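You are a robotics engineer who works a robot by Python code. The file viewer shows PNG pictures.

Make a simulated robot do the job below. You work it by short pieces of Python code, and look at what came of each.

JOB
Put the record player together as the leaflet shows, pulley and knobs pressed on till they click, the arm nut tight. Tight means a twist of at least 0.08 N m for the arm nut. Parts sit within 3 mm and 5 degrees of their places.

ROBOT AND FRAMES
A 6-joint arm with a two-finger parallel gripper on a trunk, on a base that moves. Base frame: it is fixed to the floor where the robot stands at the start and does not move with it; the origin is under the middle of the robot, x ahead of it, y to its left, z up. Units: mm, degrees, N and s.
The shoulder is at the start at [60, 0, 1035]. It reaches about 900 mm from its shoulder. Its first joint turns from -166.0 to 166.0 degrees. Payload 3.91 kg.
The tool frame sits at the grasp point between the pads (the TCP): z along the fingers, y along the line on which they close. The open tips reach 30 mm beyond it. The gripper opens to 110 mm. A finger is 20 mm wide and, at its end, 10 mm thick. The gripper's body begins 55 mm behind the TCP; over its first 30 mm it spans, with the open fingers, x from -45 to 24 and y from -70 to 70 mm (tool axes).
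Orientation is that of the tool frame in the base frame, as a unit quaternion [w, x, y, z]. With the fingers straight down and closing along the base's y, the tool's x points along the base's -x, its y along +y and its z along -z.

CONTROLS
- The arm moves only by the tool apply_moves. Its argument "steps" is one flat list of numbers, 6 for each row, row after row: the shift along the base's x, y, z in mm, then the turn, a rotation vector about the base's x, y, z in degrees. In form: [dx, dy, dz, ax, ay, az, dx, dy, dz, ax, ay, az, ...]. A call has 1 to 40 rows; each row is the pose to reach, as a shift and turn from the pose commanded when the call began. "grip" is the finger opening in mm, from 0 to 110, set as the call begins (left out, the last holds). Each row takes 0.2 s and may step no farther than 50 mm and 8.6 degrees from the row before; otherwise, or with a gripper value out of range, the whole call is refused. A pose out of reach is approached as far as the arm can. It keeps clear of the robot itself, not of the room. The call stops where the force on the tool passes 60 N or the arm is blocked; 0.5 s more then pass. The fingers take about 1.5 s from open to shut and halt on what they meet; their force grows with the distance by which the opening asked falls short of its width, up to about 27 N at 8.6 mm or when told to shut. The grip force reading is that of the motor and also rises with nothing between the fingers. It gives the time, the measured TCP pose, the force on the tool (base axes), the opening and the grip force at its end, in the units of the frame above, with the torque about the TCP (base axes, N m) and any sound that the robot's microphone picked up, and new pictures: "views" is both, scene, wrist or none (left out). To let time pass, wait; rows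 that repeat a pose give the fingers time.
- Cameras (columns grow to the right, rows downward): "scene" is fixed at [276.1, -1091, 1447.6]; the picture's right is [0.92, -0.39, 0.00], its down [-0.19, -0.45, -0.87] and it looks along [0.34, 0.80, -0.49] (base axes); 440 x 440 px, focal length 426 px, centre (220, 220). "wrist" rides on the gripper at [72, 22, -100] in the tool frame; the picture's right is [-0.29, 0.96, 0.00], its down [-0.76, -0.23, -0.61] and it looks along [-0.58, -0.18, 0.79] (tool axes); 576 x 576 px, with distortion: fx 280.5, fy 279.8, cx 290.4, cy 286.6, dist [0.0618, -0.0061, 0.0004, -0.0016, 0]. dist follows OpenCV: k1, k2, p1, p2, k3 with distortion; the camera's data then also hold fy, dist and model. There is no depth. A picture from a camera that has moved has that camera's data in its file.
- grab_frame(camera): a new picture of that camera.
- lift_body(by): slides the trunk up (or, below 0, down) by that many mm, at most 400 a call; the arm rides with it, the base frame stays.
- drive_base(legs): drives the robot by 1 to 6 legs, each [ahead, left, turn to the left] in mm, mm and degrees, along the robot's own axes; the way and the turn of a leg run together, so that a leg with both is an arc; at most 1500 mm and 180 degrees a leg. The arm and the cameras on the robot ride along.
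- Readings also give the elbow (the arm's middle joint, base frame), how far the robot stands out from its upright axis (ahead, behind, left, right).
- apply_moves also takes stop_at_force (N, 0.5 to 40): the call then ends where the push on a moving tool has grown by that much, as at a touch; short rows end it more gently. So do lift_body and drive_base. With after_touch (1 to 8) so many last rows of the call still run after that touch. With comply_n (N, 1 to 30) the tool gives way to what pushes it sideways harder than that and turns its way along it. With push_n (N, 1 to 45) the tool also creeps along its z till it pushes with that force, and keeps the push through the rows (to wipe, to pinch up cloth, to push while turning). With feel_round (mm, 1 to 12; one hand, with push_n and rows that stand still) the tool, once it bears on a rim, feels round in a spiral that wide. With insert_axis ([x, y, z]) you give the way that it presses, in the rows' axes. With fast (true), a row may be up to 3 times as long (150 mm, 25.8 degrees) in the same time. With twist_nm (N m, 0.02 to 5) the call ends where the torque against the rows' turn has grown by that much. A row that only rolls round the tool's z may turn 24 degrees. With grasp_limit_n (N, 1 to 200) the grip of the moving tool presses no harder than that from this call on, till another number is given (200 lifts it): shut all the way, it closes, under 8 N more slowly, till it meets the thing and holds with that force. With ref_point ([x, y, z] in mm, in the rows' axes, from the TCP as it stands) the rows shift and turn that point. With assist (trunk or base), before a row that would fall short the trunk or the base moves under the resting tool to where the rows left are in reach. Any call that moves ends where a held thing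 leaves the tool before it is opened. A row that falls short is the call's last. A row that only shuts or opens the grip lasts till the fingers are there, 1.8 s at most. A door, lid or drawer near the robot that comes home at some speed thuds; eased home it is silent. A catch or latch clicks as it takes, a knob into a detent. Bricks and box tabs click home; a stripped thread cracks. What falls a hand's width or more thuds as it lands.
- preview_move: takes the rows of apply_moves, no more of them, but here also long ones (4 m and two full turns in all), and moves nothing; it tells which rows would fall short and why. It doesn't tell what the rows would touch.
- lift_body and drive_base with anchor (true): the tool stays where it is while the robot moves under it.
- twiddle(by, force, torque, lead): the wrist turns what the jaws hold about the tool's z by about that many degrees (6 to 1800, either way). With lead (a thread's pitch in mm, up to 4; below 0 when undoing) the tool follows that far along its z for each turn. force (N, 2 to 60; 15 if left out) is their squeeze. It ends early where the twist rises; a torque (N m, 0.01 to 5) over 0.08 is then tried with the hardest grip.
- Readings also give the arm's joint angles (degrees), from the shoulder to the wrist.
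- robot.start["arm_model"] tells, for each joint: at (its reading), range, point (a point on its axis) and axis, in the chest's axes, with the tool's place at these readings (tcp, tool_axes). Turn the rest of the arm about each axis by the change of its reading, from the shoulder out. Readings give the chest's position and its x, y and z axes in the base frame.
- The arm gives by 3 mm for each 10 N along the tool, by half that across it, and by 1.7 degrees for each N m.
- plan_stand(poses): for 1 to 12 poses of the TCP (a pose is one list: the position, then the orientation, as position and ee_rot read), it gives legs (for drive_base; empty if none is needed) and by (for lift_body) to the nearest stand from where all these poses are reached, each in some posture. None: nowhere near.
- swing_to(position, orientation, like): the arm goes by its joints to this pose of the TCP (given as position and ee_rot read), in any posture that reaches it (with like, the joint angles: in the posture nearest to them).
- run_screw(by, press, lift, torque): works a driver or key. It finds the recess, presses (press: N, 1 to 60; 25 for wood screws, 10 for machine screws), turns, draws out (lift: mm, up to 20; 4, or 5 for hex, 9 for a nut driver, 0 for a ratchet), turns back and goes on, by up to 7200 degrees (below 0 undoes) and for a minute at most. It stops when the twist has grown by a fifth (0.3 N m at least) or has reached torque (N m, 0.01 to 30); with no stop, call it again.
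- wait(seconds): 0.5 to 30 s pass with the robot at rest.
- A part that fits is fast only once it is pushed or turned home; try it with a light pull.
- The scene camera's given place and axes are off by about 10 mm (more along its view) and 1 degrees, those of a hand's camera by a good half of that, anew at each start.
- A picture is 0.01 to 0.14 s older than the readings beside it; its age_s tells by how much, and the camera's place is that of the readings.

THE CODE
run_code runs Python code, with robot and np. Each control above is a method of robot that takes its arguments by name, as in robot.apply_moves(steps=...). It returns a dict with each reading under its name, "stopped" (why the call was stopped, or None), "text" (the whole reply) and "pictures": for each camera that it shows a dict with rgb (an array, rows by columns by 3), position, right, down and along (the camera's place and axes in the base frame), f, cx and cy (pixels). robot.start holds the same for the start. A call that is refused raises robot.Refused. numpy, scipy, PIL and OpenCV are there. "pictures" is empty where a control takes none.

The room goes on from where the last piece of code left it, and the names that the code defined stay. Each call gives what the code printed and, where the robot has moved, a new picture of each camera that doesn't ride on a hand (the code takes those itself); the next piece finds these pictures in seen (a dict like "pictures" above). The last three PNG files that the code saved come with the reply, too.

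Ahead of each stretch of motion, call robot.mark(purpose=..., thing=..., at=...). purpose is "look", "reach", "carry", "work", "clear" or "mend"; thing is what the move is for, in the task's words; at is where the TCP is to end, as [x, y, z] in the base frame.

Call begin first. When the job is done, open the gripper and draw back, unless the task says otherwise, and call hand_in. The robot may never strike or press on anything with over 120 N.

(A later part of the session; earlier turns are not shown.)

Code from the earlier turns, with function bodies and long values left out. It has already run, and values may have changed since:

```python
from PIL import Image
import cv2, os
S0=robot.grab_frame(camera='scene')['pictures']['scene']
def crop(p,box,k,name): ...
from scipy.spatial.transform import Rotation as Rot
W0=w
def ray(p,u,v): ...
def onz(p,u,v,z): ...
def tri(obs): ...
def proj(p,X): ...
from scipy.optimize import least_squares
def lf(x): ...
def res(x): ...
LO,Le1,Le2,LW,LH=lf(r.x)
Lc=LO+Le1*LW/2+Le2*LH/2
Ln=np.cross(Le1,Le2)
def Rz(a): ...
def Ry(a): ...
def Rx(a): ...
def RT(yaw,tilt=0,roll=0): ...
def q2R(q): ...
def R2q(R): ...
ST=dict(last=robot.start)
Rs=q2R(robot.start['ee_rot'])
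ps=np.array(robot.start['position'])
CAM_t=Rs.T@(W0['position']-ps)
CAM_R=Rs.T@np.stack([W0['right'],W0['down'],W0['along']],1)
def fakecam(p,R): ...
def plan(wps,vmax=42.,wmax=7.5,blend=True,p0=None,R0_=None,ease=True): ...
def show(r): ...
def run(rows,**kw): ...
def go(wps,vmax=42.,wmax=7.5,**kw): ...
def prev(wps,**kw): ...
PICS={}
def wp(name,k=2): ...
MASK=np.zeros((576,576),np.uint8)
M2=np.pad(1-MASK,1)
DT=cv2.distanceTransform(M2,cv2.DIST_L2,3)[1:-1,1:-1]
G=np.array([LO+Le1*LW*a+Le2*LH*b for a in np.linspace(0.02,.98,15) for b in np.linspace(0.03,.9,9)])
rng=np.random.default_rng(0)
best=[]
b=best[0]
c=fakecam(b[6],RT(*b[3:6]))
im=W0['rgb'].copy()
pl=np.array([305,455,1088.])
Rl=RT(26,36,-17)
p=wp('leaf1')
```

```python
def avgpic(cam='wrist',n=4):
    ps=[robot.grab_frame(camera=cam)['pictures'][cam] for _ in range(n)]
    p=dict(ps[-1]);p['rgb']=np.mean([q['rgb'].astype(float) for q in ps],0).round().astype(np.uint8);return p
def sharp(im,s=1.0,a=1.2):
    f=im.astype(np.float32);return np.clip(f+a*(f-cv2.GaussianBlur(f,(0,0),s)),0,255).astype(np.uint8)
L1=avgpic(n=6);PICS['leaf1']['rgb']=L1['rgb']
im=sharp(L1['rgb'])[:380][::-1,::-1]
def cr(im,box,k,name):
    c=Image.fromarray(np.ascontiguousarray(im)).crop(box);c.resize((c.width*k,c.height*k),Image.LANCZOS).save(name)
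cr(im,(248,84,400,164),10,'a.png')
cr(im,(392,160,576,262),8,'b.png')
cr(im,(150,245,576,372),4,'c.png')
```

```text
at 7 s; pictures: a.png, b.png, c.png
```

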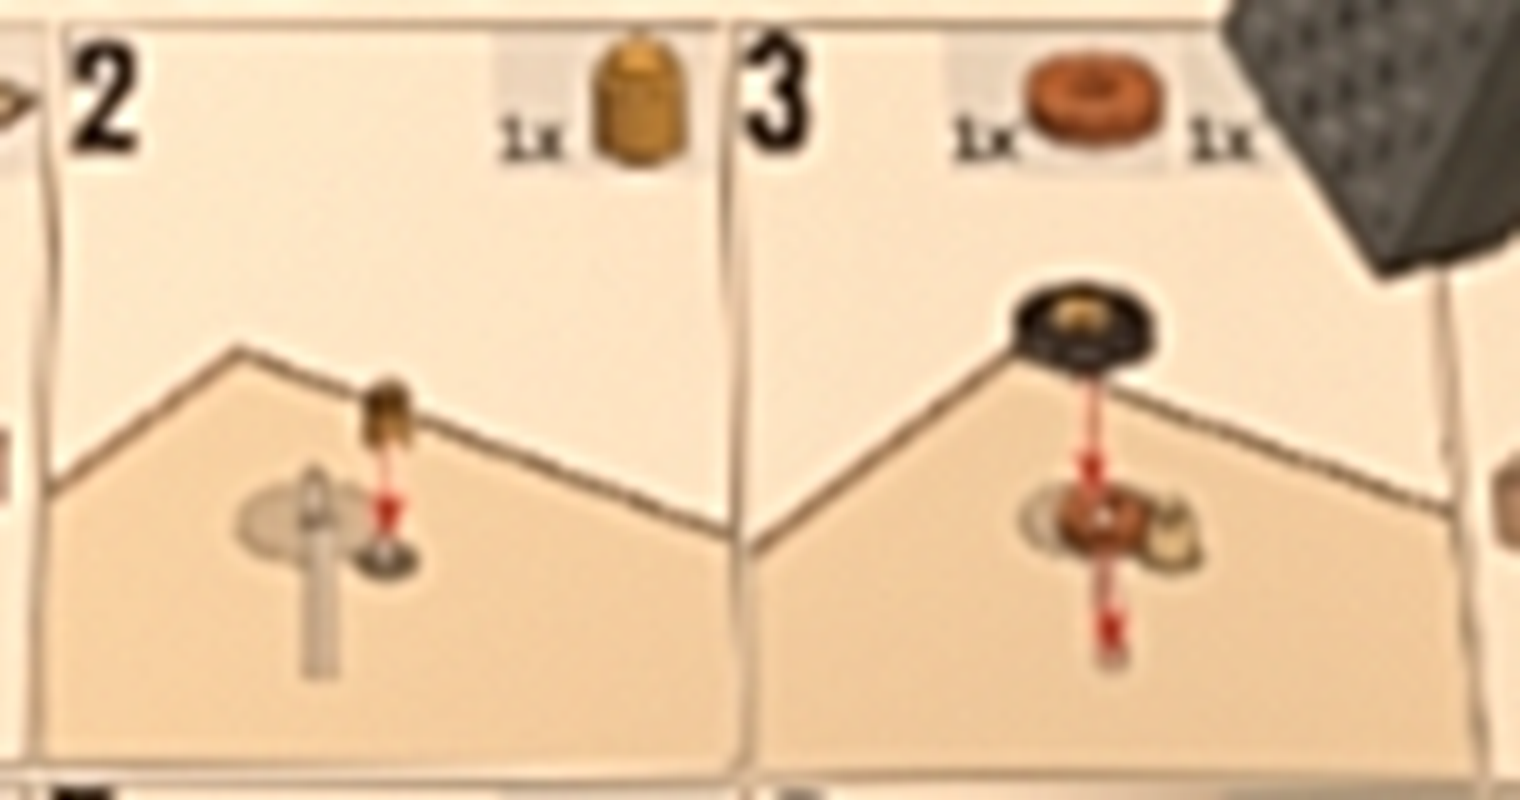

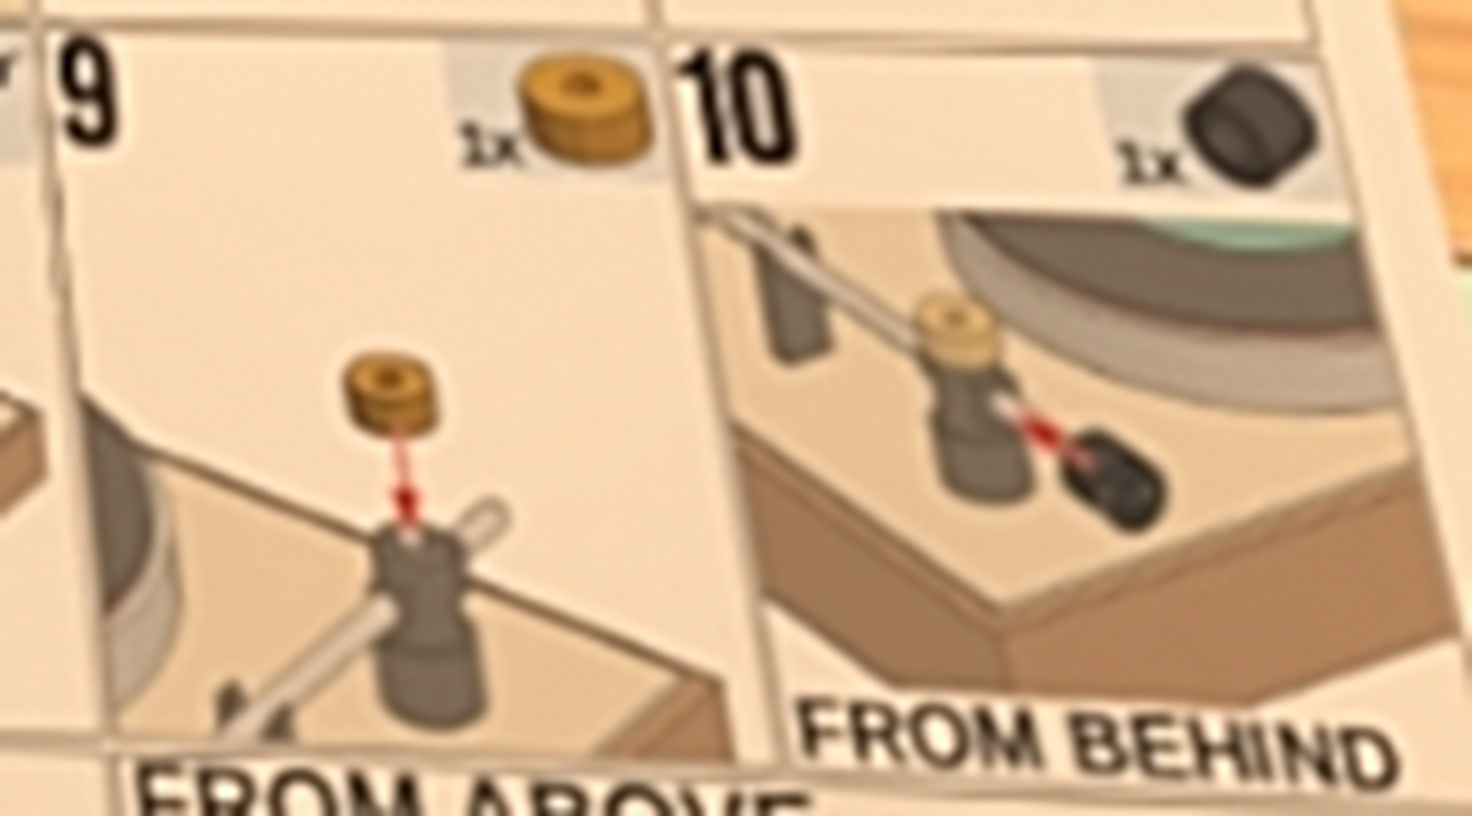

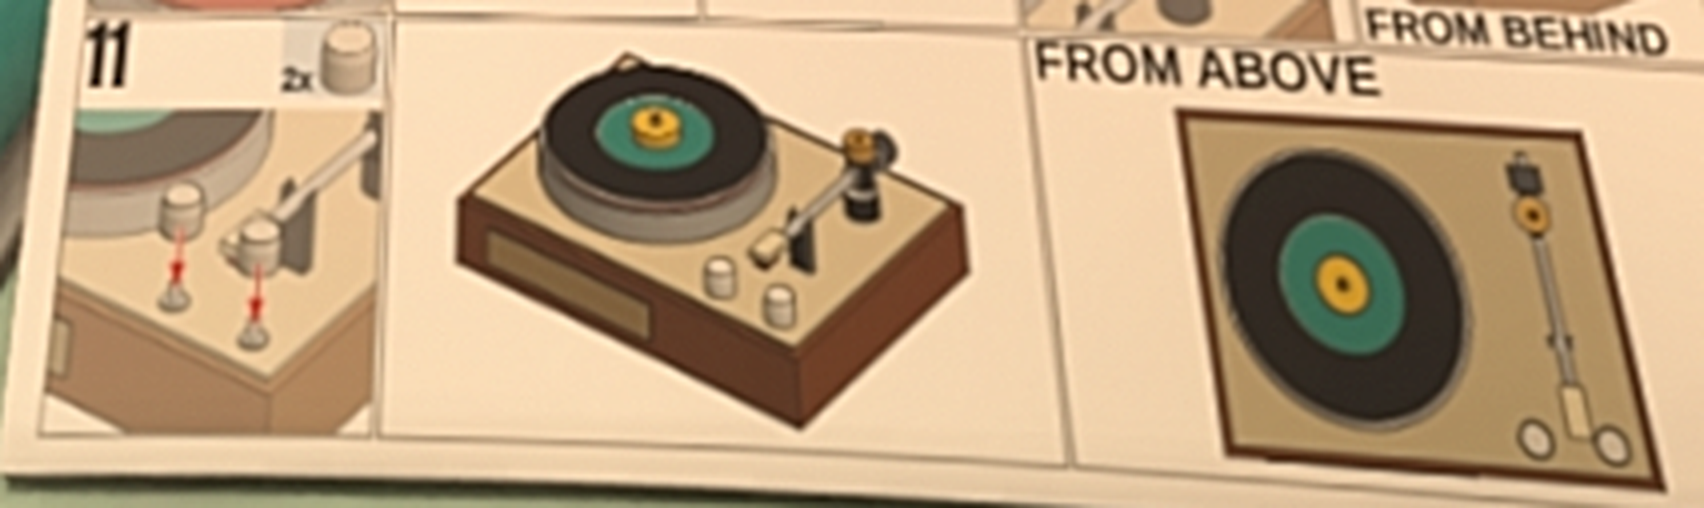

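```python
P1=PICS['p1']
def t2(nm,s,w): 
    print(nm,*tri([(S0,s[0],s[1]),(P1,w[0]/2-.25,w[1]/2-.25)]))
b=lambda u,v:(70+u/9-.5,170+v/9-.5)
c=lambda u,v:(150+u/5-.5,210+v/5-.5)
t2('spindle base',b(540,274),(820,368));t2('spindle top',b(525,156),(846,401))
t2('motor',b(643,212),(865,419));t2('idlerpost',b(617,188),(912,403))
t2('k1',b(479,497),(564,349));t2('k2',b(567,567),(488,398))
t2('pivot top',b(930,245),(641,586))
t2('corner fr',b(560,632),(441,391));t2('corner br',b(1155,392),(617,600));t2('corner bl',b(655,95),(1033,418))
t2('board',c(50,320),(346,447));t2('idler',c(224,344),(301,547));t2('washer',c(356,499),(193,584));t2('record',c(668,519),(186,690));t2('hub',c(316,187),(450,600))
```

```text
spindle base [476.7  54.5 878.6] [0.75, 0.75]
spindle top [475.   53.1 921.4] [0.47, 0.47]
motor [516.2  80.7 880.3] [1.66, 1.66]
idlerpost [513.3 105.  879.3] [1.44, 1.44]
k1 [430.8 -74.9 874.3] [3.25, 3.25]
k2 [ 446.3 -123.1  873.3] [3.63, 3.63]
pivot top [574.4 -62.1 920.9] [1.86, 1.86]
corner fr [ 438.2 -148.4  867.7] [3.94, 3.94]
corner br [637.8 -86.8 868. ] [1.87, 1.87]
corner bl [542.7 171.7 880.2] [2.96, 2.96]
board [ 480.2 -246.6  816. ] [4.8, 4.8]
idler [ 545.3 -316.8  830.3] [3.75, 3.75]
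washer [ 565.2 -430.5  819.7] [4.5, 4.5]
record [ 672.3 -512.1  837.1] [3.76, 3.76]
hub [ 626.5 -226.3  840.9] [0.6, 0.6]
at 7 s; pictures: none, as the robot has not moved
```

```python
def wp(name,k=2,n=3,save=True):
    p=avgpic(n=n);p['tcp']=np.array(ST['last']['position']);p['R']=q2R(ST['last']['ee_rot']);p['gap']=ST['last']['finger_gap'];PICS[name]=p
    if save: Image.fromarray(sharp(p['rgb'],1,.8)[:400]).resize((576*k,400*k),Image.BICUBIC).save(name+'.png')
    return p
robot.mark(purpose='reach',thing='pulley',at=[696,-361,850])
go([((400,260,1040),RT(14,15,-6)),((475,100,985),RT(5,0))])
wp('A')
go([((545,-80,985),RT(-3,0))])
wp('B')
go([((635,-265,975),RT(-10,0))])
wp('C')
```

```text
t 9.9 p [473.9, 101.3, 985.9] F [-0.1, 0.1, -1.1] M [0.01, 0.02, 0.02] gap 110.2 gf 0.1 J [-13.7, 27.3, 0.0, 90.0, -0.2, 62.5, 8.9] | stop: None
   > joints allow a turn about the tool's z of: [160.0, -180.0]
   cmd-meas [ 1.1 -1.3 -0.9] [0.1 0.1 0.2]
t 11.6 p [549.4, -81.5, 984.4] F [0.0, -0.2, 0.5] M [0.02, -0.01, 0.02] gap 110.2 gf 0.2 J [9.5, 36.9, 0.0, 75.2, -0.1, 68.1, -6.4] | stop: None
   > joints allow a turn about the tool's z of: [170.0, -160.0]
   cmd-meas [-4.4  1.5  0.6] [ 0.1 -0.2  0.1]
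t 13.4 p [636.7, -264.6, 976.6] F [0.5, 0.5, 0.3] M [0.01, 0.0, -0.03] gap 110.2 gf 0.0 J [24.6, 60.2, 0.0, 34.7, -0.1, 84.9, -14.6] | stop: None
   > joints allow a turn about the tool's z of: [180.0, -150.0]
   cmd-meas [-1.7 -0.4 -1.6] [ 0.2  0.1 -0. ]
at 13 s; pictures: scene, A.png, B.png, C.png
```

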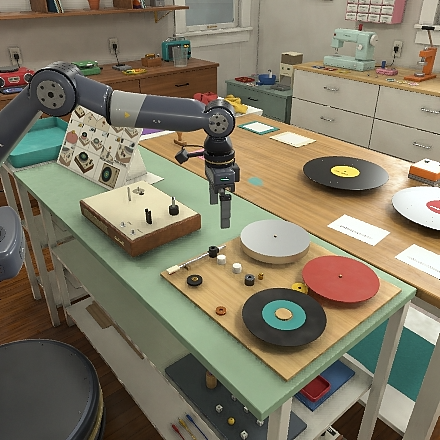

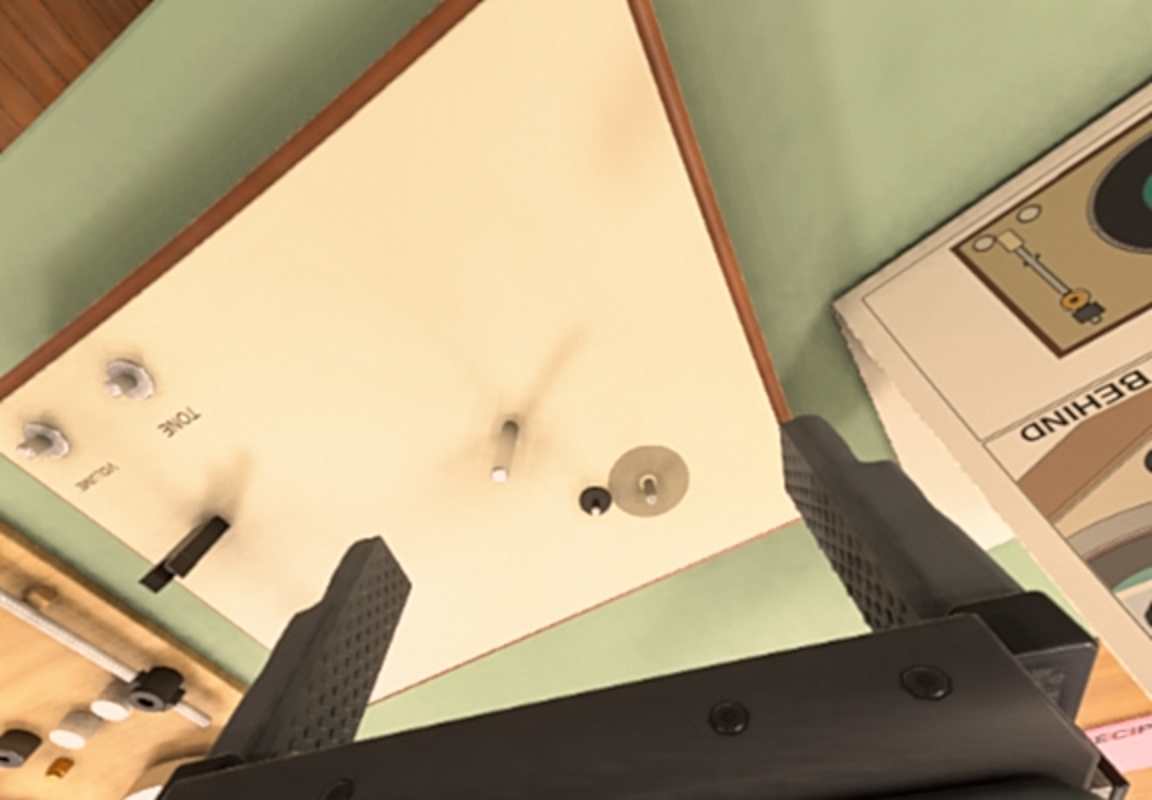

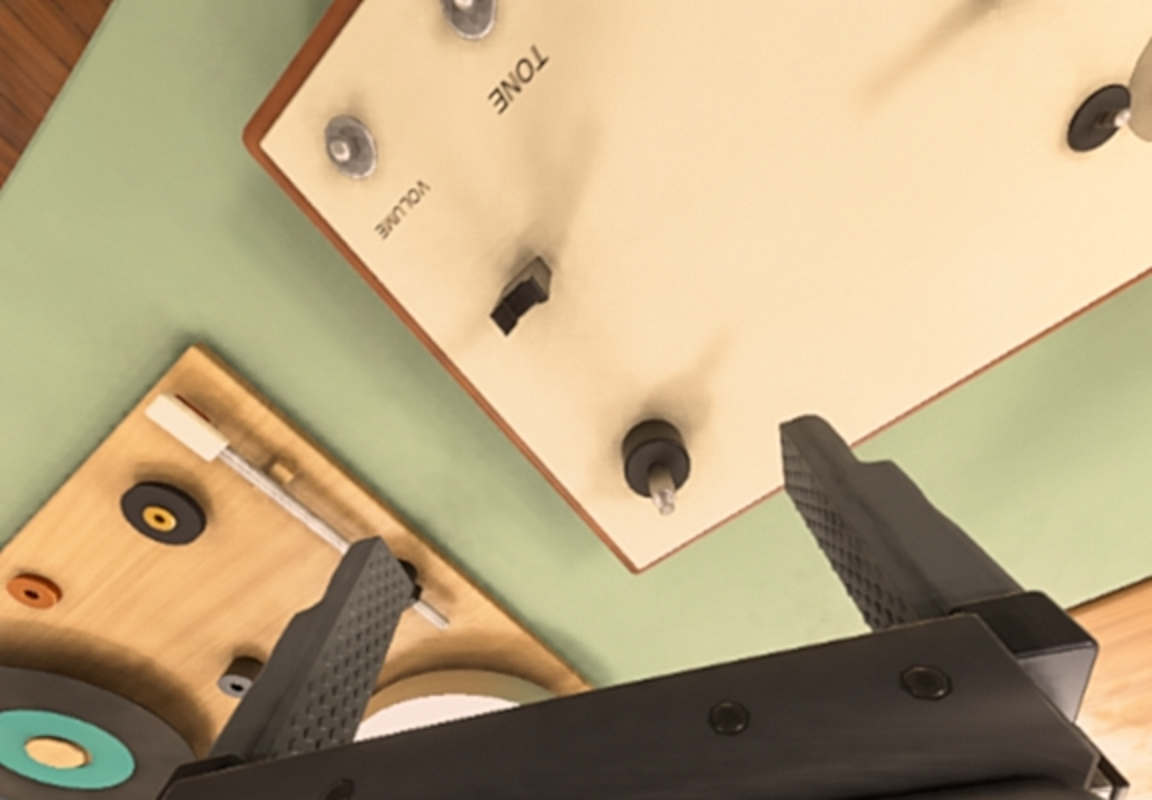

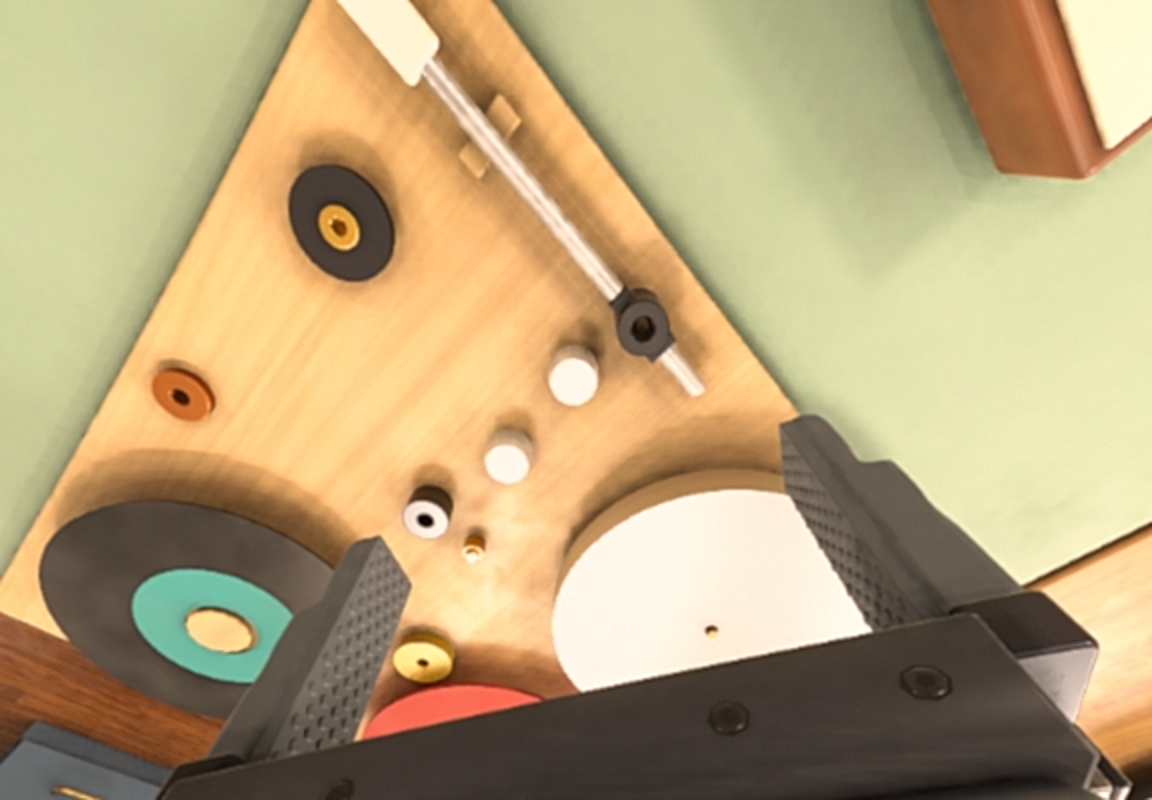

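```python
C=PICS['C'];A=PICS['A'];B=PICS['B']
tc=fakecam([0,0,0],np.eye(3))
print(proj(tc,[(10,-55,30),(-10,-55,30),(10,55,30),(-10,55,30),(0,0,0),(0,0,30)])*2+.5)
def zoom(p,box,k,name,marks=None,sh=1.0,grid=True,gamma=1.0):
    im=sharp(p['rgb'],1,sh) if sh else p['rgb']
    if gamma!=1: im=(255*(im/255.)**gamma).astype(np.uint8)
    x0,y0,x1,y1=[int(v) for v in box]
    c=np.array(Image.fromarray(im).crop((x0,y0,x1,y1)).resize(((x1-x0)*k,(y1-y0)*k),Image.BICUBIC))
    if grid:
        st=10 if (x1-x0)<=160 else 20
        for x in range((x0//st+1)*st,x1,st):
            X=int((x-x0+.5)*k);cv2.line(c,(X,0),(X,8),(0,0,255),1);cv2.putText(c,str(x),(X-12,20),0,.4,(0,0,255),1)
        for y in range((y0//st+1)*st,y1,st):
            Y=int((y-y0+.5)*k);cv2.line(c,(0,Y),(8,Y),(0,0,255),1);cv2.putText(c,str(y),(10,Y+4),0,.4,(0,0,255),1)
    if marks is not None:
        for m in marks:
            m=np.atleast_2d(m);q=((m-[x0,y0]+.5)*k-.5)
            if len(m)==1: cv2.drawMarker(c,tuple(int(round(v)) for v in q[0]),(0,200,0),cv2.MARKER_CROSS,9,1)
            else: cv2.polylines(c,[(q*16).round().astype(np.int32)],False,(0,160,255),1,cv2.LINE_AA,4)
    if name: Image.fromarray(c).save(name)
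    return c
zoom(C,(140,190,460,400),4,'a.png',[[x] for x in proj(tc,[(10,-55,30),(-10,-55,30),(10,55,30),(-10,55,30)])],gamma=.7)
zoom(C,(180,130,370,360),5,'b.png')
crop(seen['scene'],(150,100,290,260),7,'c.png')
```

```text
[[372.8 525.4]
 [408.5 581.5]
 [794.8 408.7]
 [799.9 482.2]
 [581.1 574.4]
 [581.  504.9]]
at 13 s; pictures: a.png, b.png, c.png
```

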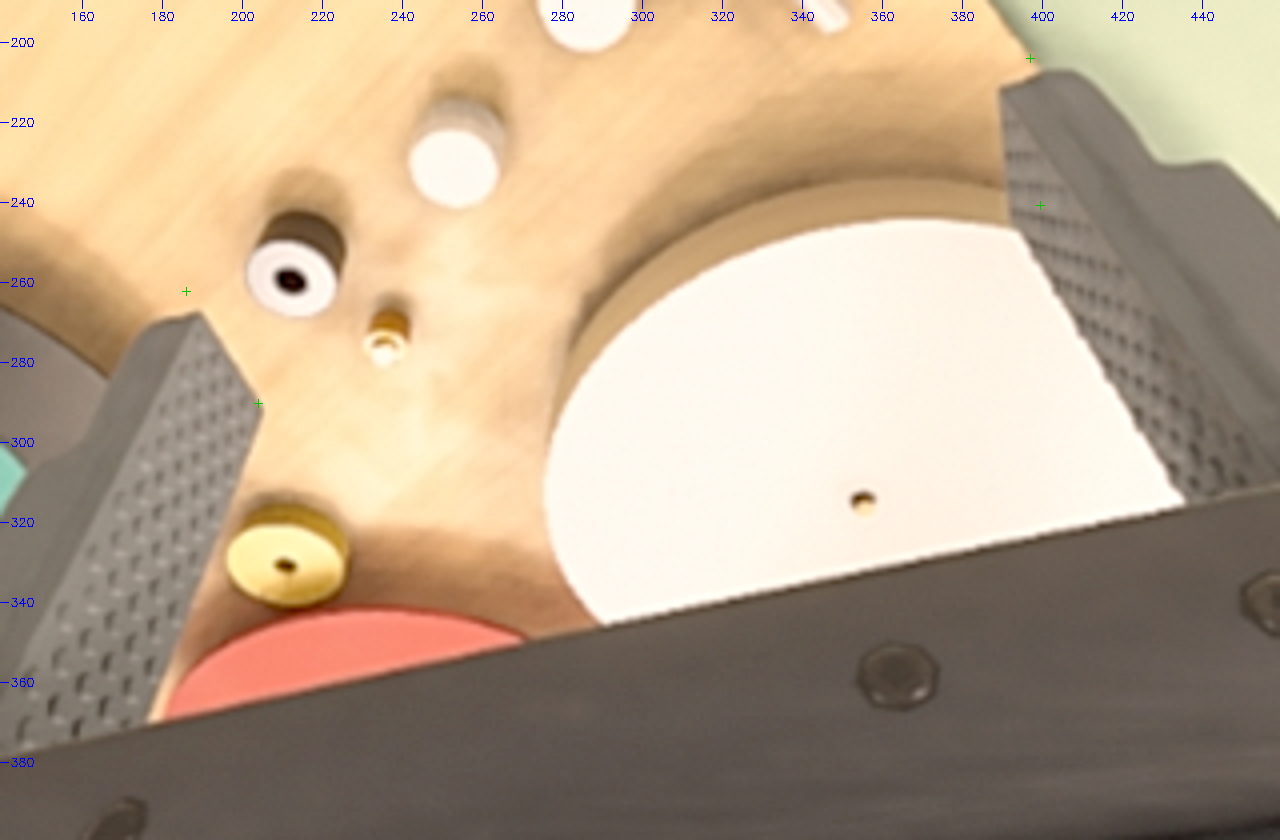

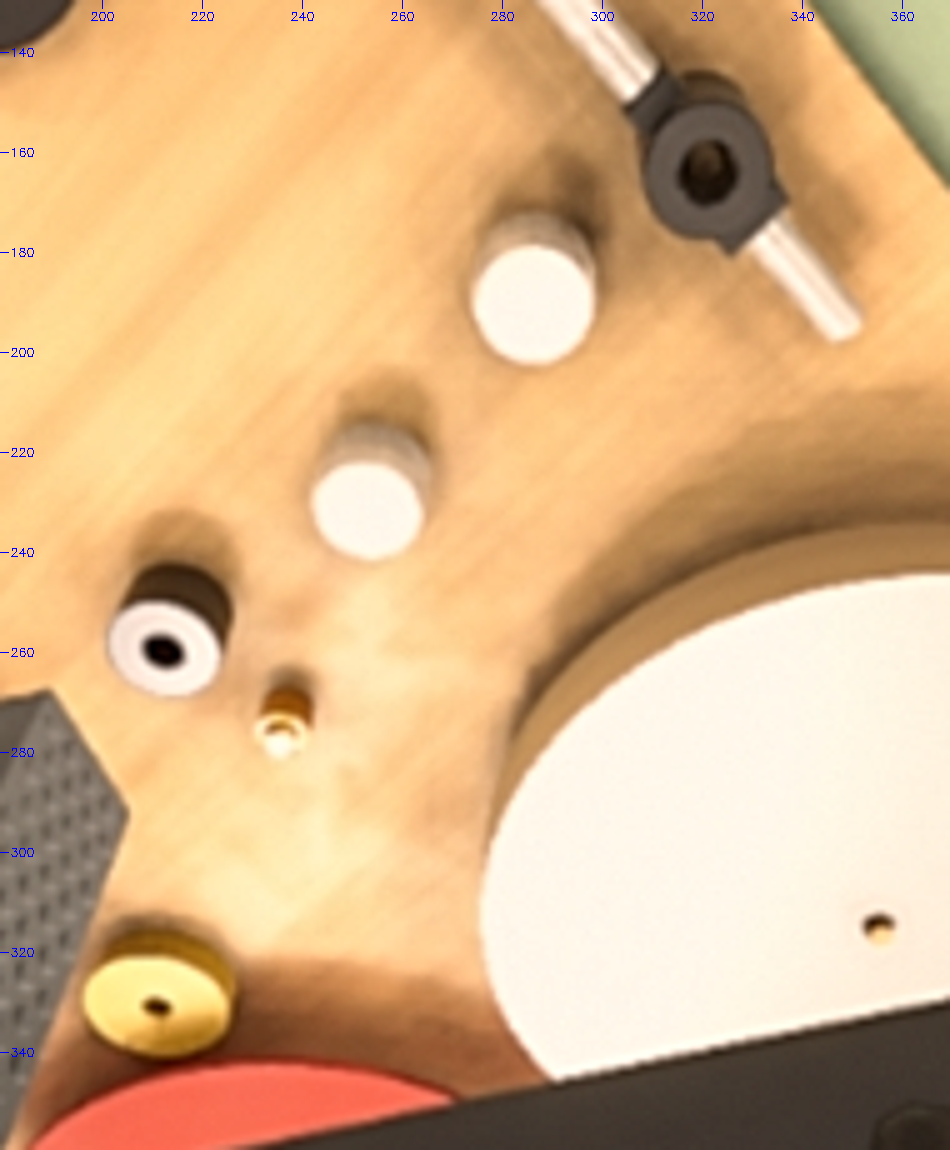

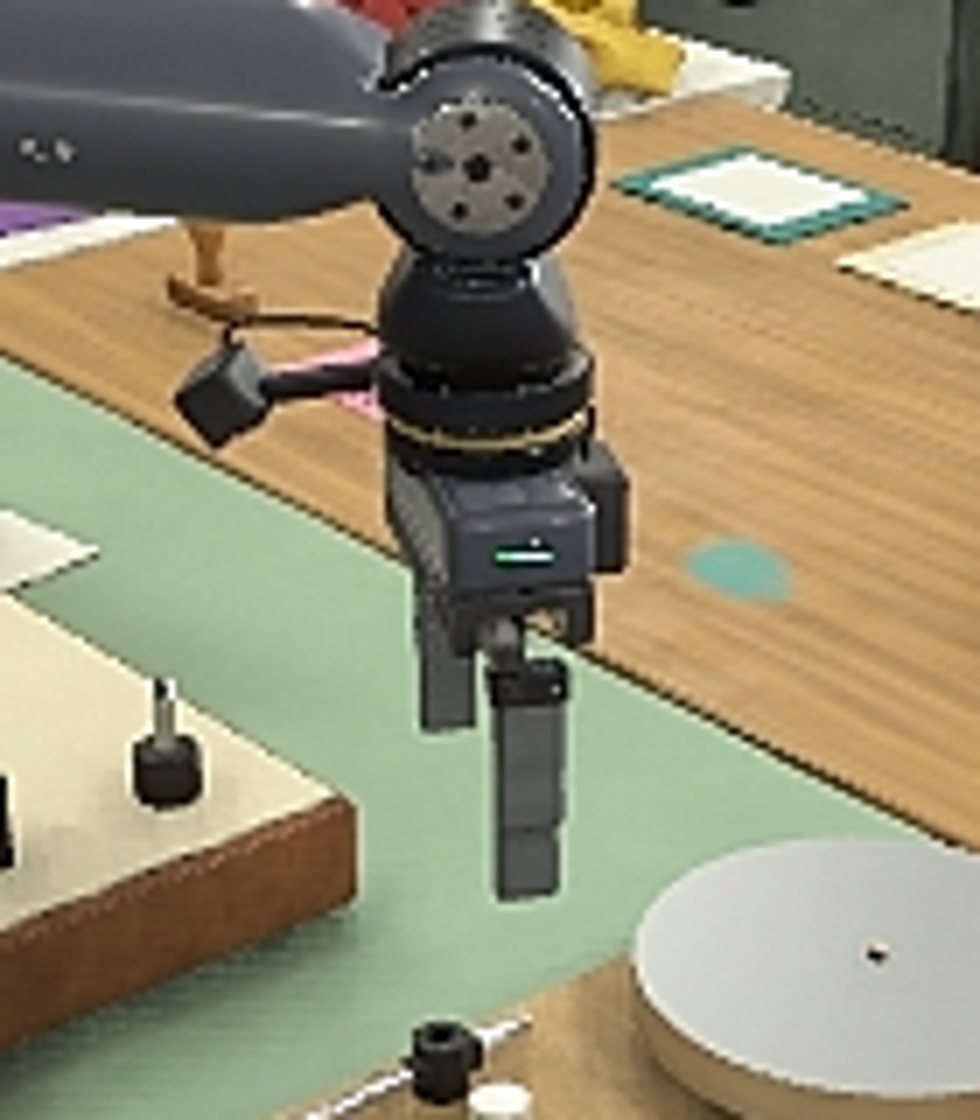

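```python
# calibration state: camera in tool frame (true estimate)
CAL=dict(t=CAM_t.copy(),R=CAM_R.copy())
# precise nominal mount from all pictures
def orth(M):
    U,_,Vt=np.linalg.svd(M);return U@Vt
for n,p in PICS.items():
    M=np.stack([p['right'],p['down'],p['along']],1)
    print(n,np.round(p['R'].T@(p['position']-p['tcp']),2).tolist(),np.round((p['R'].T@M)[:,2],4).tolist())
NOM_R=orth(np.mean([p['R'].T@np.stack([p['right'],p['down'],p['along']],1) for p in PICS.values()],0))
NOM_t=np.mean([p['R'].T@(p['position']-p['tcp']) for p in PICS.values()],0)
print(NOM_t.tolist(),NOM_R.tolist())
W0['tcp']=ps;W0['R']=Rs;W0['gap']=110.2
def ortho(p,o,e1,e2,w,h,res=.5):
    a,b=np.meshgrid(np.arange(0,w,res),np.arange(0,h,res))
    X=np.array(o)+a[...,None]*np.array(e1)+b[...,None]*np.array(e2)
    X=X.reshape(-1,3);uv=proj(p,X);dep=(X-p['position'])@p['along']
    rr=np.linalg.norm(X-p['position'],axis=1)
    uv[dep/rr<.5]=-10
    uv=uv.reshape(a.shape+(2,)).astype(np.float32)
    im=cv2.remap(p['rgb'],uv[...,0],uv[...,1],cv2.INTER_CUBIC)
    return im,uv
ims=[ortho(PICS[n],(700,230,872),(0,-1,0),(-1,0,0),420,380,.8)[0] for n in ('p1','A','B')]
Image.fromarray(np.hstack(ims)).save('a.png')
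ims=[ortho(PICS[n],(900,-150,816),(0,-1,0),(-1,0,0),520,480,1)[0] for n in ('p1','B','C')]
Image.fromarray(np.hstack(ims)).save('b.png')
```

```text
p1 [71.11, 21.61, -98.52] [-0.5819, -0.1775, 0.7937]
leaf1 [71.85, 21.38, -99.44] [-0.5797, -0.1785, 0.795]
A [69.84, 19.04, -98.07] [-0.5832, -0.1766, 0.793]
B [72.17, 21.55, -98.66] [-0.5812, -0.1755, 0.7946]
C [70.51, 21.39, -99.45] [-0.5796, -0.1776, 0.7953]
[71.09666387403396, 20.991977120176216, -98.82859592571114] [[-0.2902616362060119, -0.7602919187038075, -0.5811233783807803], [0.9569467527864863, -0.2299478928398891, -0.17713519952255125], [0.0010463643763241953, -0.6075196827528945, 0.7943039343912466]]
at 13 s; pictures: a.png, b.png
```

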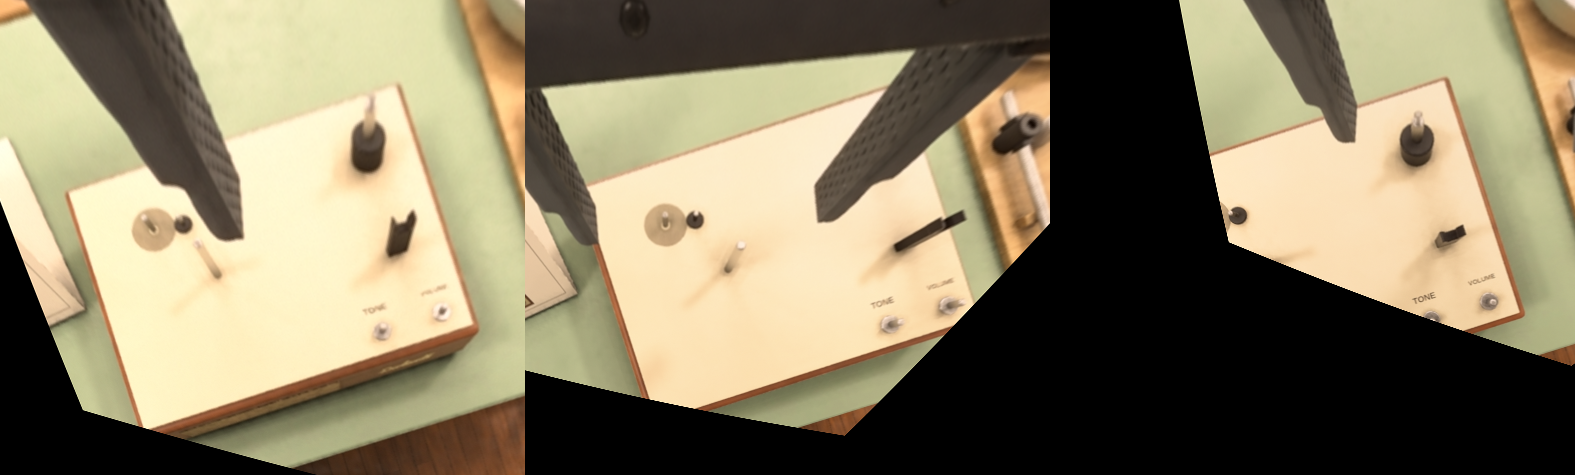

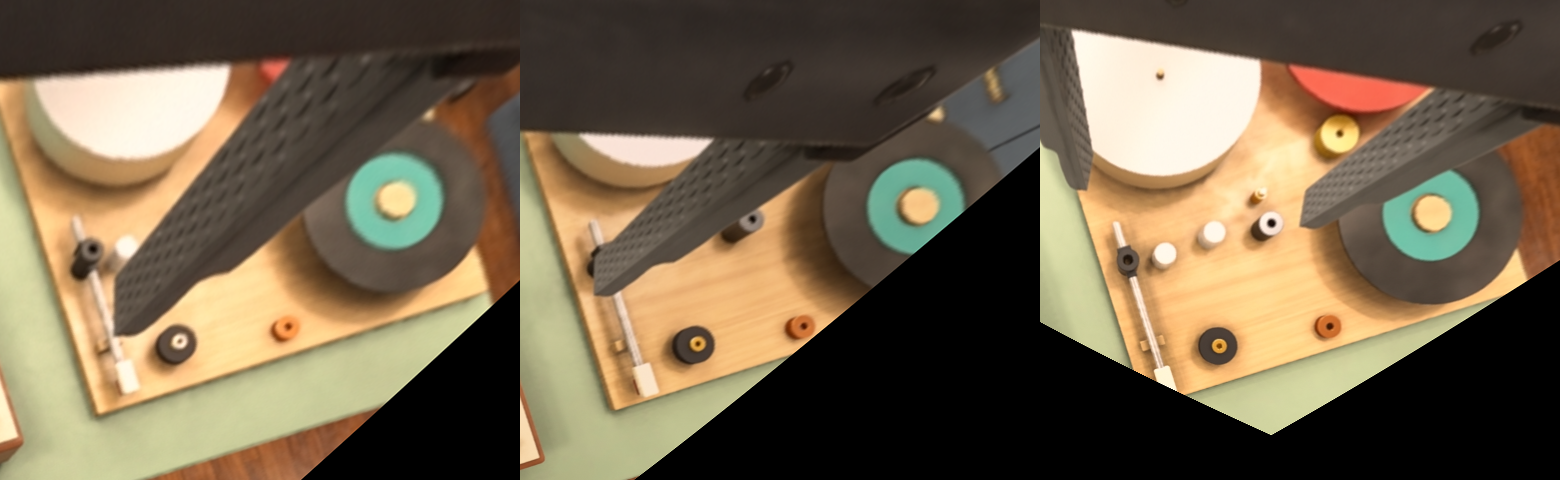

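```python
for i in range(3):
    g=robot.grab_frame(camera='wrist');p=g['pictures']['wrist'];print(g['text'][:200],g['taken'],p['position'].tolist(),p['along'].tolist())
print(C['position'].tolist())
r=robot.wait(seconds=.5);print(r['text'])
p=robot.grab_frame(camera='wrist')['pictures']['wrist'];print(p['position'].tolist())
print(np.round(q2R(r['ee_rot']).T@(p['position']-np.array(r['position'])),2).tolist())
```

```text
taken  [570.8, -230.9, 1075.8] [0.5413, -0.2787, -0.7933]
taken  [570.8, -230.9, 1075.8] [0.5413, -0.2787, -0.7933]
taken  [570.8, -230.9, 1075.8] [0.5413, -0.2787, -0.7933]
[570.8, -230.9, 1075.8]
time_s: 13.9
position: [636.8, -264.5, 976.2]
ee_rot: [0.001, 0.087, 0.996, -0.002]
contact_force: [0.2, -0.9, 0.8]
mean force: [-0.2, -0.27, 0.08]
moment: [0.01, -0.02, 0.03]
finger_gap: 110.2
grip_force: 0.2
joint angles: [24.6, 60.2, 0.0, 34.8, -0.1, 84.8, -14.6]
elbow: [333.6, -123.3, 1241.5]
trunk travel left (down, up): [-475.0, 115.0]
robot x, y, heading: [2.0, -1.1, 0.0]
stands out: [688.0, 296.0, 296.0, 335.0]
chest position: [0.3, 0.6, 1035.1]
chest axes: [[1.0, 0.0, -0.0012], [0.0, 1.0, 0.0002], [0.0012, -0.0002, 1.0]]
[570.8, -230.8, 1075.4]
[70.61, 21.37, -99.45]
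at 14 s; pictures: scene
```

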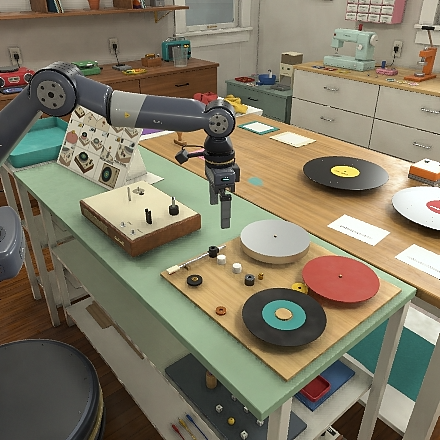

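```python
cm={'W0':(ps,Rs),'p1':((400,-60,1080),RT(0,6,-3)),'leaf1':(pl,Rl),'A':((475,100,985),RT(5,0)),'B':((545,-80,985),RT(-3,0)),'C':((635,-265,975),RT(-10,0))}
PICS['W0']=W0
def camM(p): return orth(np.stack([p['right'],p['down'],p['along']],1))
for n,(pc,Rc) in cm.items():
    p=PICS[n];Rm=camM(p)@NOM_R.T;pm=p['position']-Rm@np.array([72,22,-100.])
    print(n,'read-cmd',p['tcp']-pc,'cam-cmd',pm-pc,'rot read',np.round(np.degrees(Rot.from_matrix(p['R']@Rc.T).as_rotvec()),2).tolist(),'rot cam',np.round(np.degrees(Rot.from_matrix(Rm@Rc.T).as_rotvec()),2).tolist())
```

```text
W0 read-cmd [0. 0. 0.] cam-cmd [ 0.1 -0.  -1.9] rot read [0.0, 0.0, 0.0] rot cam [0.12, -0.11, -0.04]
p1 read-cmd [ 2.2 -2.4  1.3] cam-cmd [ 3.3 -2.8  0. ] rot read [-0.06, -0.08, -0.25] rot cam [-0.08, -0.14, -0.25]
leaf1 read-cmd [-0.5 -1.3  2.5] cam-cmd [ 0.3 -1.7  2.1] rot read [0.2, -0.06, 0.14] rot cam [0.09, -0.04, 0.06]
A read-cmd [-1.1  1.3  0.9] cam-cmd [ 1.5 -1.4 -0.8] rot read [-0.11, -0.12, -0.19] rot cam [-0.14, -0.24, -0.08]
B read-cmd [ 4.4 -1.5 -0.6] cam-cmd [ 4.2 -1.7 -2. ] rot read [-0.11, 0.23, -0.09] rot cam [-0.01, 0.22, -0.07]
C read-cmd [1.7 0.4 1.6] cam-cmd [ 2.9 -0.5  0.9] rot read [-0.24, -0.09, 0.02] rot cam [-0.17, -0.02, -0.11]
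at 14 s; pictures: none, as the robot has not moved
```

```python
NOM_t=np.array([71.3,21.3,-99.])
for n,p in PICS.items(): p['name']=n
def base_pose(p):
    """tool pose estimate from both readings"""
    Rm=camM(p)@NOM_R.T
    R=orth(Rm*.6+p['R']*.4)
    pm=p['position']-R@NOM_t
    return (pm+p['tcp'])/2,R
DEL={}
def mkcam(tp,R,ct,cR,src=None):
    c={k:W0[k] for k in('f','fy','cx','cy','dist')}
    if src is not None: c['rgb']=src['rgb']
    c['position']=tp+R@ct;M=R@cR;c['right'],c['down'],c['along']=M.T;return c
def toolpose(n,d=None):
    p=PICS[n]
    if 'bp' not in p: p['bp']=base_pose(p)
    tp,R=p['bp'];d=DEL.get(n,np.zeros(6)) if d is None else d
    return tp+d[:3],Rot.from_rotvec(np.radians(d[3:])).as_matrix()@R
def cam(n,d=None,ct=None,cR=None):
    tp,R=toolpose(n,d)
    return mkcam(tp,R,CAL['t'] if ct is None else ct,CAL['R'] if cR is None else cR,PICS[n])
def tcam(n=None): return mkcam(np.zeros(3),np.eye(3),CAL['t'],CAL['R'],PICS[n] if n else None)
OBS={'p1':dict(spb=(820,368),spt=(846,401),mot=(865,419),idp=(912,403),k1=(564,349),k2=(488,398),pvt=(641,586),cfr=(441,391),cbr=(617,600),cbl=(1033,418),bc=(346,447),idl=(301,547),wsh=(193,584),rec=(186,690),hub=(450,600)),
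'A':dict(spb=(511,428),spt=(499,474),mot=(595,499),idp=(649,481),k1=(129,379),k2=(45,441),hub=(149,699),cw=(9,758)),
'B':dict(mot=(1100,118),k2=(351,146),pvt=(665,506),cfr=(260,145),cbr=(637,569),bc=(195,345),idl=(158,518),wsh=(31,594),cw=(234,686),rec=(56,752)),
'C':dict(idl=(339,228),wsh=(180,397),cw=(425,520),hub=(643,328),rec=(219,630),cbr=(1108,149))}
OBS={n:{k:np.array(v)/2-.25 for k,v in o.items()} for n,o in OBS.items()}
FING=[((10,-55.1,30),(189.3,267)),((-10,-55.1,30),(205,292)),((10,55.1,30),(389,211.5)),((-10,55.1,30),(391.7,244.5))]
CAL=dict(t=NOM_t.copy(),R=NOM_R.copy())
names=sorted({k for o in OBS.values() for k in o if sum(k in q for q in OBS.values())>1});pn=list(OBS)
X0=np.array([tri([(cam(n),*OBS[n][k]) for n in pn if k in OBS[n]])[0] for k in names])
def ba(x,wf):
    ct=NOM_t+x[:3];cR=Rot.from_rotvec(np.radians(x[3:6])).as_matrix()@NOM_R
    D=x[6:6+6*len(pn)].reshape(-1,6);X=x[6+6*len(pn):].reshape(-1,3);r=[x[:3]/4,x[3:6]/.5,(D/[.6,.6,.6,.07,.07,.07]).ravel()]
    for n,d in zip(pn,D):
        ks=[k for k in OBS[n] if k in names]
        r.append(((proj(cam(n,d,ct,cR),X[[names.index(k) for k in ks]])-[OBS[n][k] for k in ks])/.5).ravel())
    r.append(((proj(mkcam(np.zeros(3),np.eye(3),ct,cR),[f[0] for f in FING])-[f[1] for f in FING])*wf).ravel())
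    return np.concatenate(r)
for wf in (1e-3,1):
    s=least_squares(ba,np.r_[np.zeros(6+6*len(pn)),X0.ravel()],args=(wf,),loss='soft_l1')
    print(wf,np.round(s.x[:6],2).tolist(),s.cost,'fing',s.fun[-8:]/wf, 'sd',np.round(np.sqrt(np.diag(np.linalg.inv(s.jac.T@s.jac)))[:6],2).tolist())
    print({k:np.round(v,1).tolist() for k,v in zip(names,s.x[6+6*len(pn):].reshape(-1,3))})
```

```text
0.001 [0.49, 2.1, -1.25, -0.11, 0.03, 0.42] 11.07066905546413 fing [-3.6 -5.4 -1.4 -2.6  4.4 -8.8  4.8 -5.4] sd [3.86, 4.46, 4.08, 0.21, 0.27, 0.21]
{'bc': [489.9, -254.0, 800.4], 'cbr': [651.9, -88.4, 851.0], 'cfr': [446.8, -152.2, 852.4], 'cw': [674.6, -376.1, 821.4], 'hub': [638.1, -234.6, 825.2], 'idl': [554.1, -325.5, 818.5], 'idp': [530.2, 121.1, 851.9], 'k1': [440.4, -74.5, 855.0], 'k2': [456.5, -124.6, 855.7], 'mot': [533.4, 94.7, 853.0], 'pvt': [588.3, -62.5, 904.0], 'rec': [678.4, -521.4, 831.3], 'spb': [491.4, 66.1, 852.6], 'spt': [491.2, 65.8, 895.0], 'wsh': [573.0, -441.0, 811.1]}
1 [5.74, 3.54, -4.01, -0.18, -0.16, 0.29] 13.438150116679738 fing [-0.6 -0.6  0.7  0.8 -0.3 -0.7  0.3  0.6] sd [0.84, 0.62, 0.85, 0.2, 0.25, 0.14]
{'bc': [486.0, -251.7, 803.3], 'cbr': [647.3, -86.0, 854.6], 'cfr': [442.6, -150.3, 855.2], 'cw': [670.8, -373.3, 824.6], 'hub': [634.0, -232.0, 828.6], 'idl': [550.2, -323.0, 821.5], 'idp': [525.1, 122.8, 855.6], 'k1': [436.0, -72.6, 857.9], 'k2': [452.2, -122.6, 858.6], 'mot': [528.5, 96.5, 856.5], 'pvt': [583.5, -60.4, 907.4], 'rec': [674.8, -518.5, 834.4], 'spb': [486.5, 67.9, 856.0], 'spt': [486.2, 67.5, 898.4], 'wsh': [569.4, -438.3, 814.0]}
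at 14 s; pictures: none, as the robot has not moved
```

```python
CAL=dict(t=NOM_t+s.x[:3],R=Rot.from_rotvec(np.radians(s.x[3:6])).as_matrix()@NOM_R)
for n,d in zip(pn,s.x[6:6+6*len(pn)].reshape(-1,6)): DEL[n]=d
PT=dict(zip(names,s.x[6+6*len(pn):].reshape(-1,3)))
SO=dict(spb=b(540,274),spt=b(525,156),mot=b(643,212),idp=b(617,188),k1=b(479,497),k2=b(567,567),pvt=b(930,245),cfr=b(560,632),cbr=b(1155,392),bc=c(50,320),idl=c(224,344),wsh=c(356,499),rec=c(668,519),hub=c(316,187),cw=c(498,333))
def scam(x,src=None):
    d=dict(S0 if src is None else src);M=Rot.from_rotvec(np.radians(x[3:6])).as_matrix()@camM(S0)
    d['position']=S0['position']+x[:3];d['right'],d['down'],d['along']=M.T;return d
s2=least_squares(lambda x:np.r_[((proj(scam(x),[PT[k] for k in SO])-np.array(list(SO.values())))/.4).ravel(),x[:3]/12,x[3:]/1.],np.zeros(6),loss='soft_l1')
print(s2.x,s2.fun[:-6]*.4);SX=s2.x;SC=scam(SX)
from scipy.ndimage import map_coordinates,gaussian_filter1d
def circ(c,r,ang,ax=None):
    a=np.radians(ang)
    if ax is None: return np.array(c)+r*np.stack([np.cos(a),np.sin(a),0*a],1)
    ax=np.array(ax,float);ax/=np.linalg.norm(ax);e1=np.cross([0,1,0],ax) if abs(ax[1])<.9 else np.cross(ax,[0,0,1]);e1/=np.linalg.norm(e1);e2=np.cross(ax,e1)
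    return np.array(c)+r*(np.cos(a)[:,None]*e1+np.sin(a)[:,None]*e2)
def edges(rgb,uv,nr,srch=2.5,thr=8,lin=False):
    ts=np.arange(-srch-1.5,srch+1.51,.25);P=uv[:,None,:]+ts[None,:,None]*nr[:,None,:]
    im=rgb.astype(float)
    if lin: im=255*(im/255)**2.2
    tg=np.stack([-nr[:,1],nr[:,0]],1)
    prof=sum(np.stack([map_coordinates(im[...,c],[(P+o*tg[:,None,:])[...,1],(P+o*tg[:,None,:])[...,0]],order=3,mode='nearest') for c in range(3)],-1) for o in(-.6,0,.6))/3
    g=np.linalg.norm(gaussian_filter1d(prof,2,axis=1,order=1,mode='nearest'),axis=2)*4
    gi=g.copy();gi[:,:6]=0;gi[:,-6:]=0;i=gi.argmax(1);k=np.arange(len(uv))
    a,b_,c_=g[k,i-1],g[k,i],g[k,i+1];off=.5*(a-c_)/np.minimum(a-2*b_+c_,-1e-9)
    ok=(b_>thr)&(b_>=a)&(b_>=c_)&(uv>2).all(1)&(uv<rgb.shape[0]-3).all(1)
    return uv+(ts[i]+np.clip(off,-1,1)*.25)[:,None]*nr,ok
def curve_n(c,f,t,eps=.01):
    uv=proj(c,f(t));d=proj(c,f(t+eps))-uv;d/=np.linalg.norm(d,axis=1)[:,None];return uv,np.stack([d[:,1],-d[:,0]],1)
def vis(c,uv):
    if 'dist' not in c: return np.ones(len(uv),bool)
    u=uv.round().astype(int).clip(0,575);return DT[u[:,1],u[:,0]]>4
def fitcirc(cams,c0,r0,fixz=False,fixr=False,srch=(4,2,1.5),angs=None,usemask=True,n=72,pr=True,thr=8):
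    x=np.r_[c0,r0].astype(float);free=[0,1]+([] if fixz else[2])+([] if fixr else[3])
    for sr in srch:
        E=[]
        for j,c in enumerate(cams):
            t=np.arange(0,360,360/n) if angs is None or angs[j] is None else np.linspace(*angs[j],n)
            uv,nr=curve_n(c,lambda t:circ(x[:3],x[3],t),t);e,ok=edges(c['rgb'],uv,nr,sr,thr)
            if usemask: ok&=vis(c,uv)
            E.append((c,t[ok],e[ok],nr[ok]))
        def f(y):
            z=x.copy();z[free]=y
            return np.concatenate([((proj(c,circ(z[:3],z[3],t))-e)*nr).sum(1) for c,t,e,nr in E if len(t)])
        s=least_squares(f,x[free],loss='cauchy',f_scale=.35);x[free]=s.x
    if pr: print('c',np.round(x[:3],2).tolist(),'dia %.2f'%(2*x[3]),'med %.2f'%np.median(abs(s.fun)),[len(e[1]) for e in E])
    return x
AN=np.arange(0,361,5.)
cA,cB,cC,cP=cam('A'),cam('B'),cam('C'),cam('p1')
pc=tri([(cC,355.5,315),(SC,*c(626,131))]);print(pc)
ad=tri([(cC,210.8,330.7),(SC,*c(748,389))]);print(ad)
print('label');lab=fitcirc([cB,cC,cP,SC],PT['rec'],42)
print('record');rec=fitcirc([cB,cC,cP,SC],lab[:3],87)
print('post');rpo=fitcirc([cB,cC,cP,SC],lab[:3],18)
print('platter');pla=fitcirc([cB,cC,cP,SC],pc[0],90)
print('adapter');ada=fitcirc([cC,SC],ad[0],18.5,fixz=True)
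m=onz(SC,*c(952,331),835);print(m)
print('mat');mat=fitcirc([cC,SC],m,88,srch=(8,4,2,1.5))
allc=[lab,rec,rpo,pla,ada,mat]
zoom(cC,(0,200,440,400),3,'a.png',[proj(cC,circ(x[:3],x[3],AN)) for x in allc])
zoom(SC,(220,210,400,370),7,'b.png',[proj(SC,circ(x[:3],x[3],AN)) for x in allc],sh=0)
```

```text
[18.4  5.7 -0.2 -0.7  0.3  0.4] [ 0.1 -0.2  0.2  0.2  0.1  0.2 -0.1 -0.2 -0.3 -0.1  0.  -0.3 -0.4 -0.
 -0.3 -0.3 -0.1  0.   0.7  0.4  0.  -0.1  0.2 -0.1 -0.5 -0.7  0.   1.3
  0.6  1. ]
(array([ 799. , -261.6,  843.3]), [0.12, 0.12])
(array([ 762.2, -445.4,  819. ]), [0.01, 0.01])
label
c [676.56, -520.36, 832.12] dia 90.65 med 0.17 [51, 50, 65, 72]
record
c [676.65, -520.62, 831.87] dia 174.46 med 0.22 [27, 43, 46, 72]
post
c [675.62, -519.99, 834.62] dia 33.13 med 0.24 [72, 72, 72, 72]
platter
c [798.91, -262.24, 842.19] dia 183.04 med 0.11 [12, 26, 30, 70]
adapter
c [762.68, -445.68, 818.96] dia 37.65 med 0.15 [60, 62]
[ 860.5 -462.4  835. ]
mat
c [861.41, -461.91, 832.1] dia 174.92 med 0.11 [16, 72]
at 14 s; pictures: a.png, b.png
```

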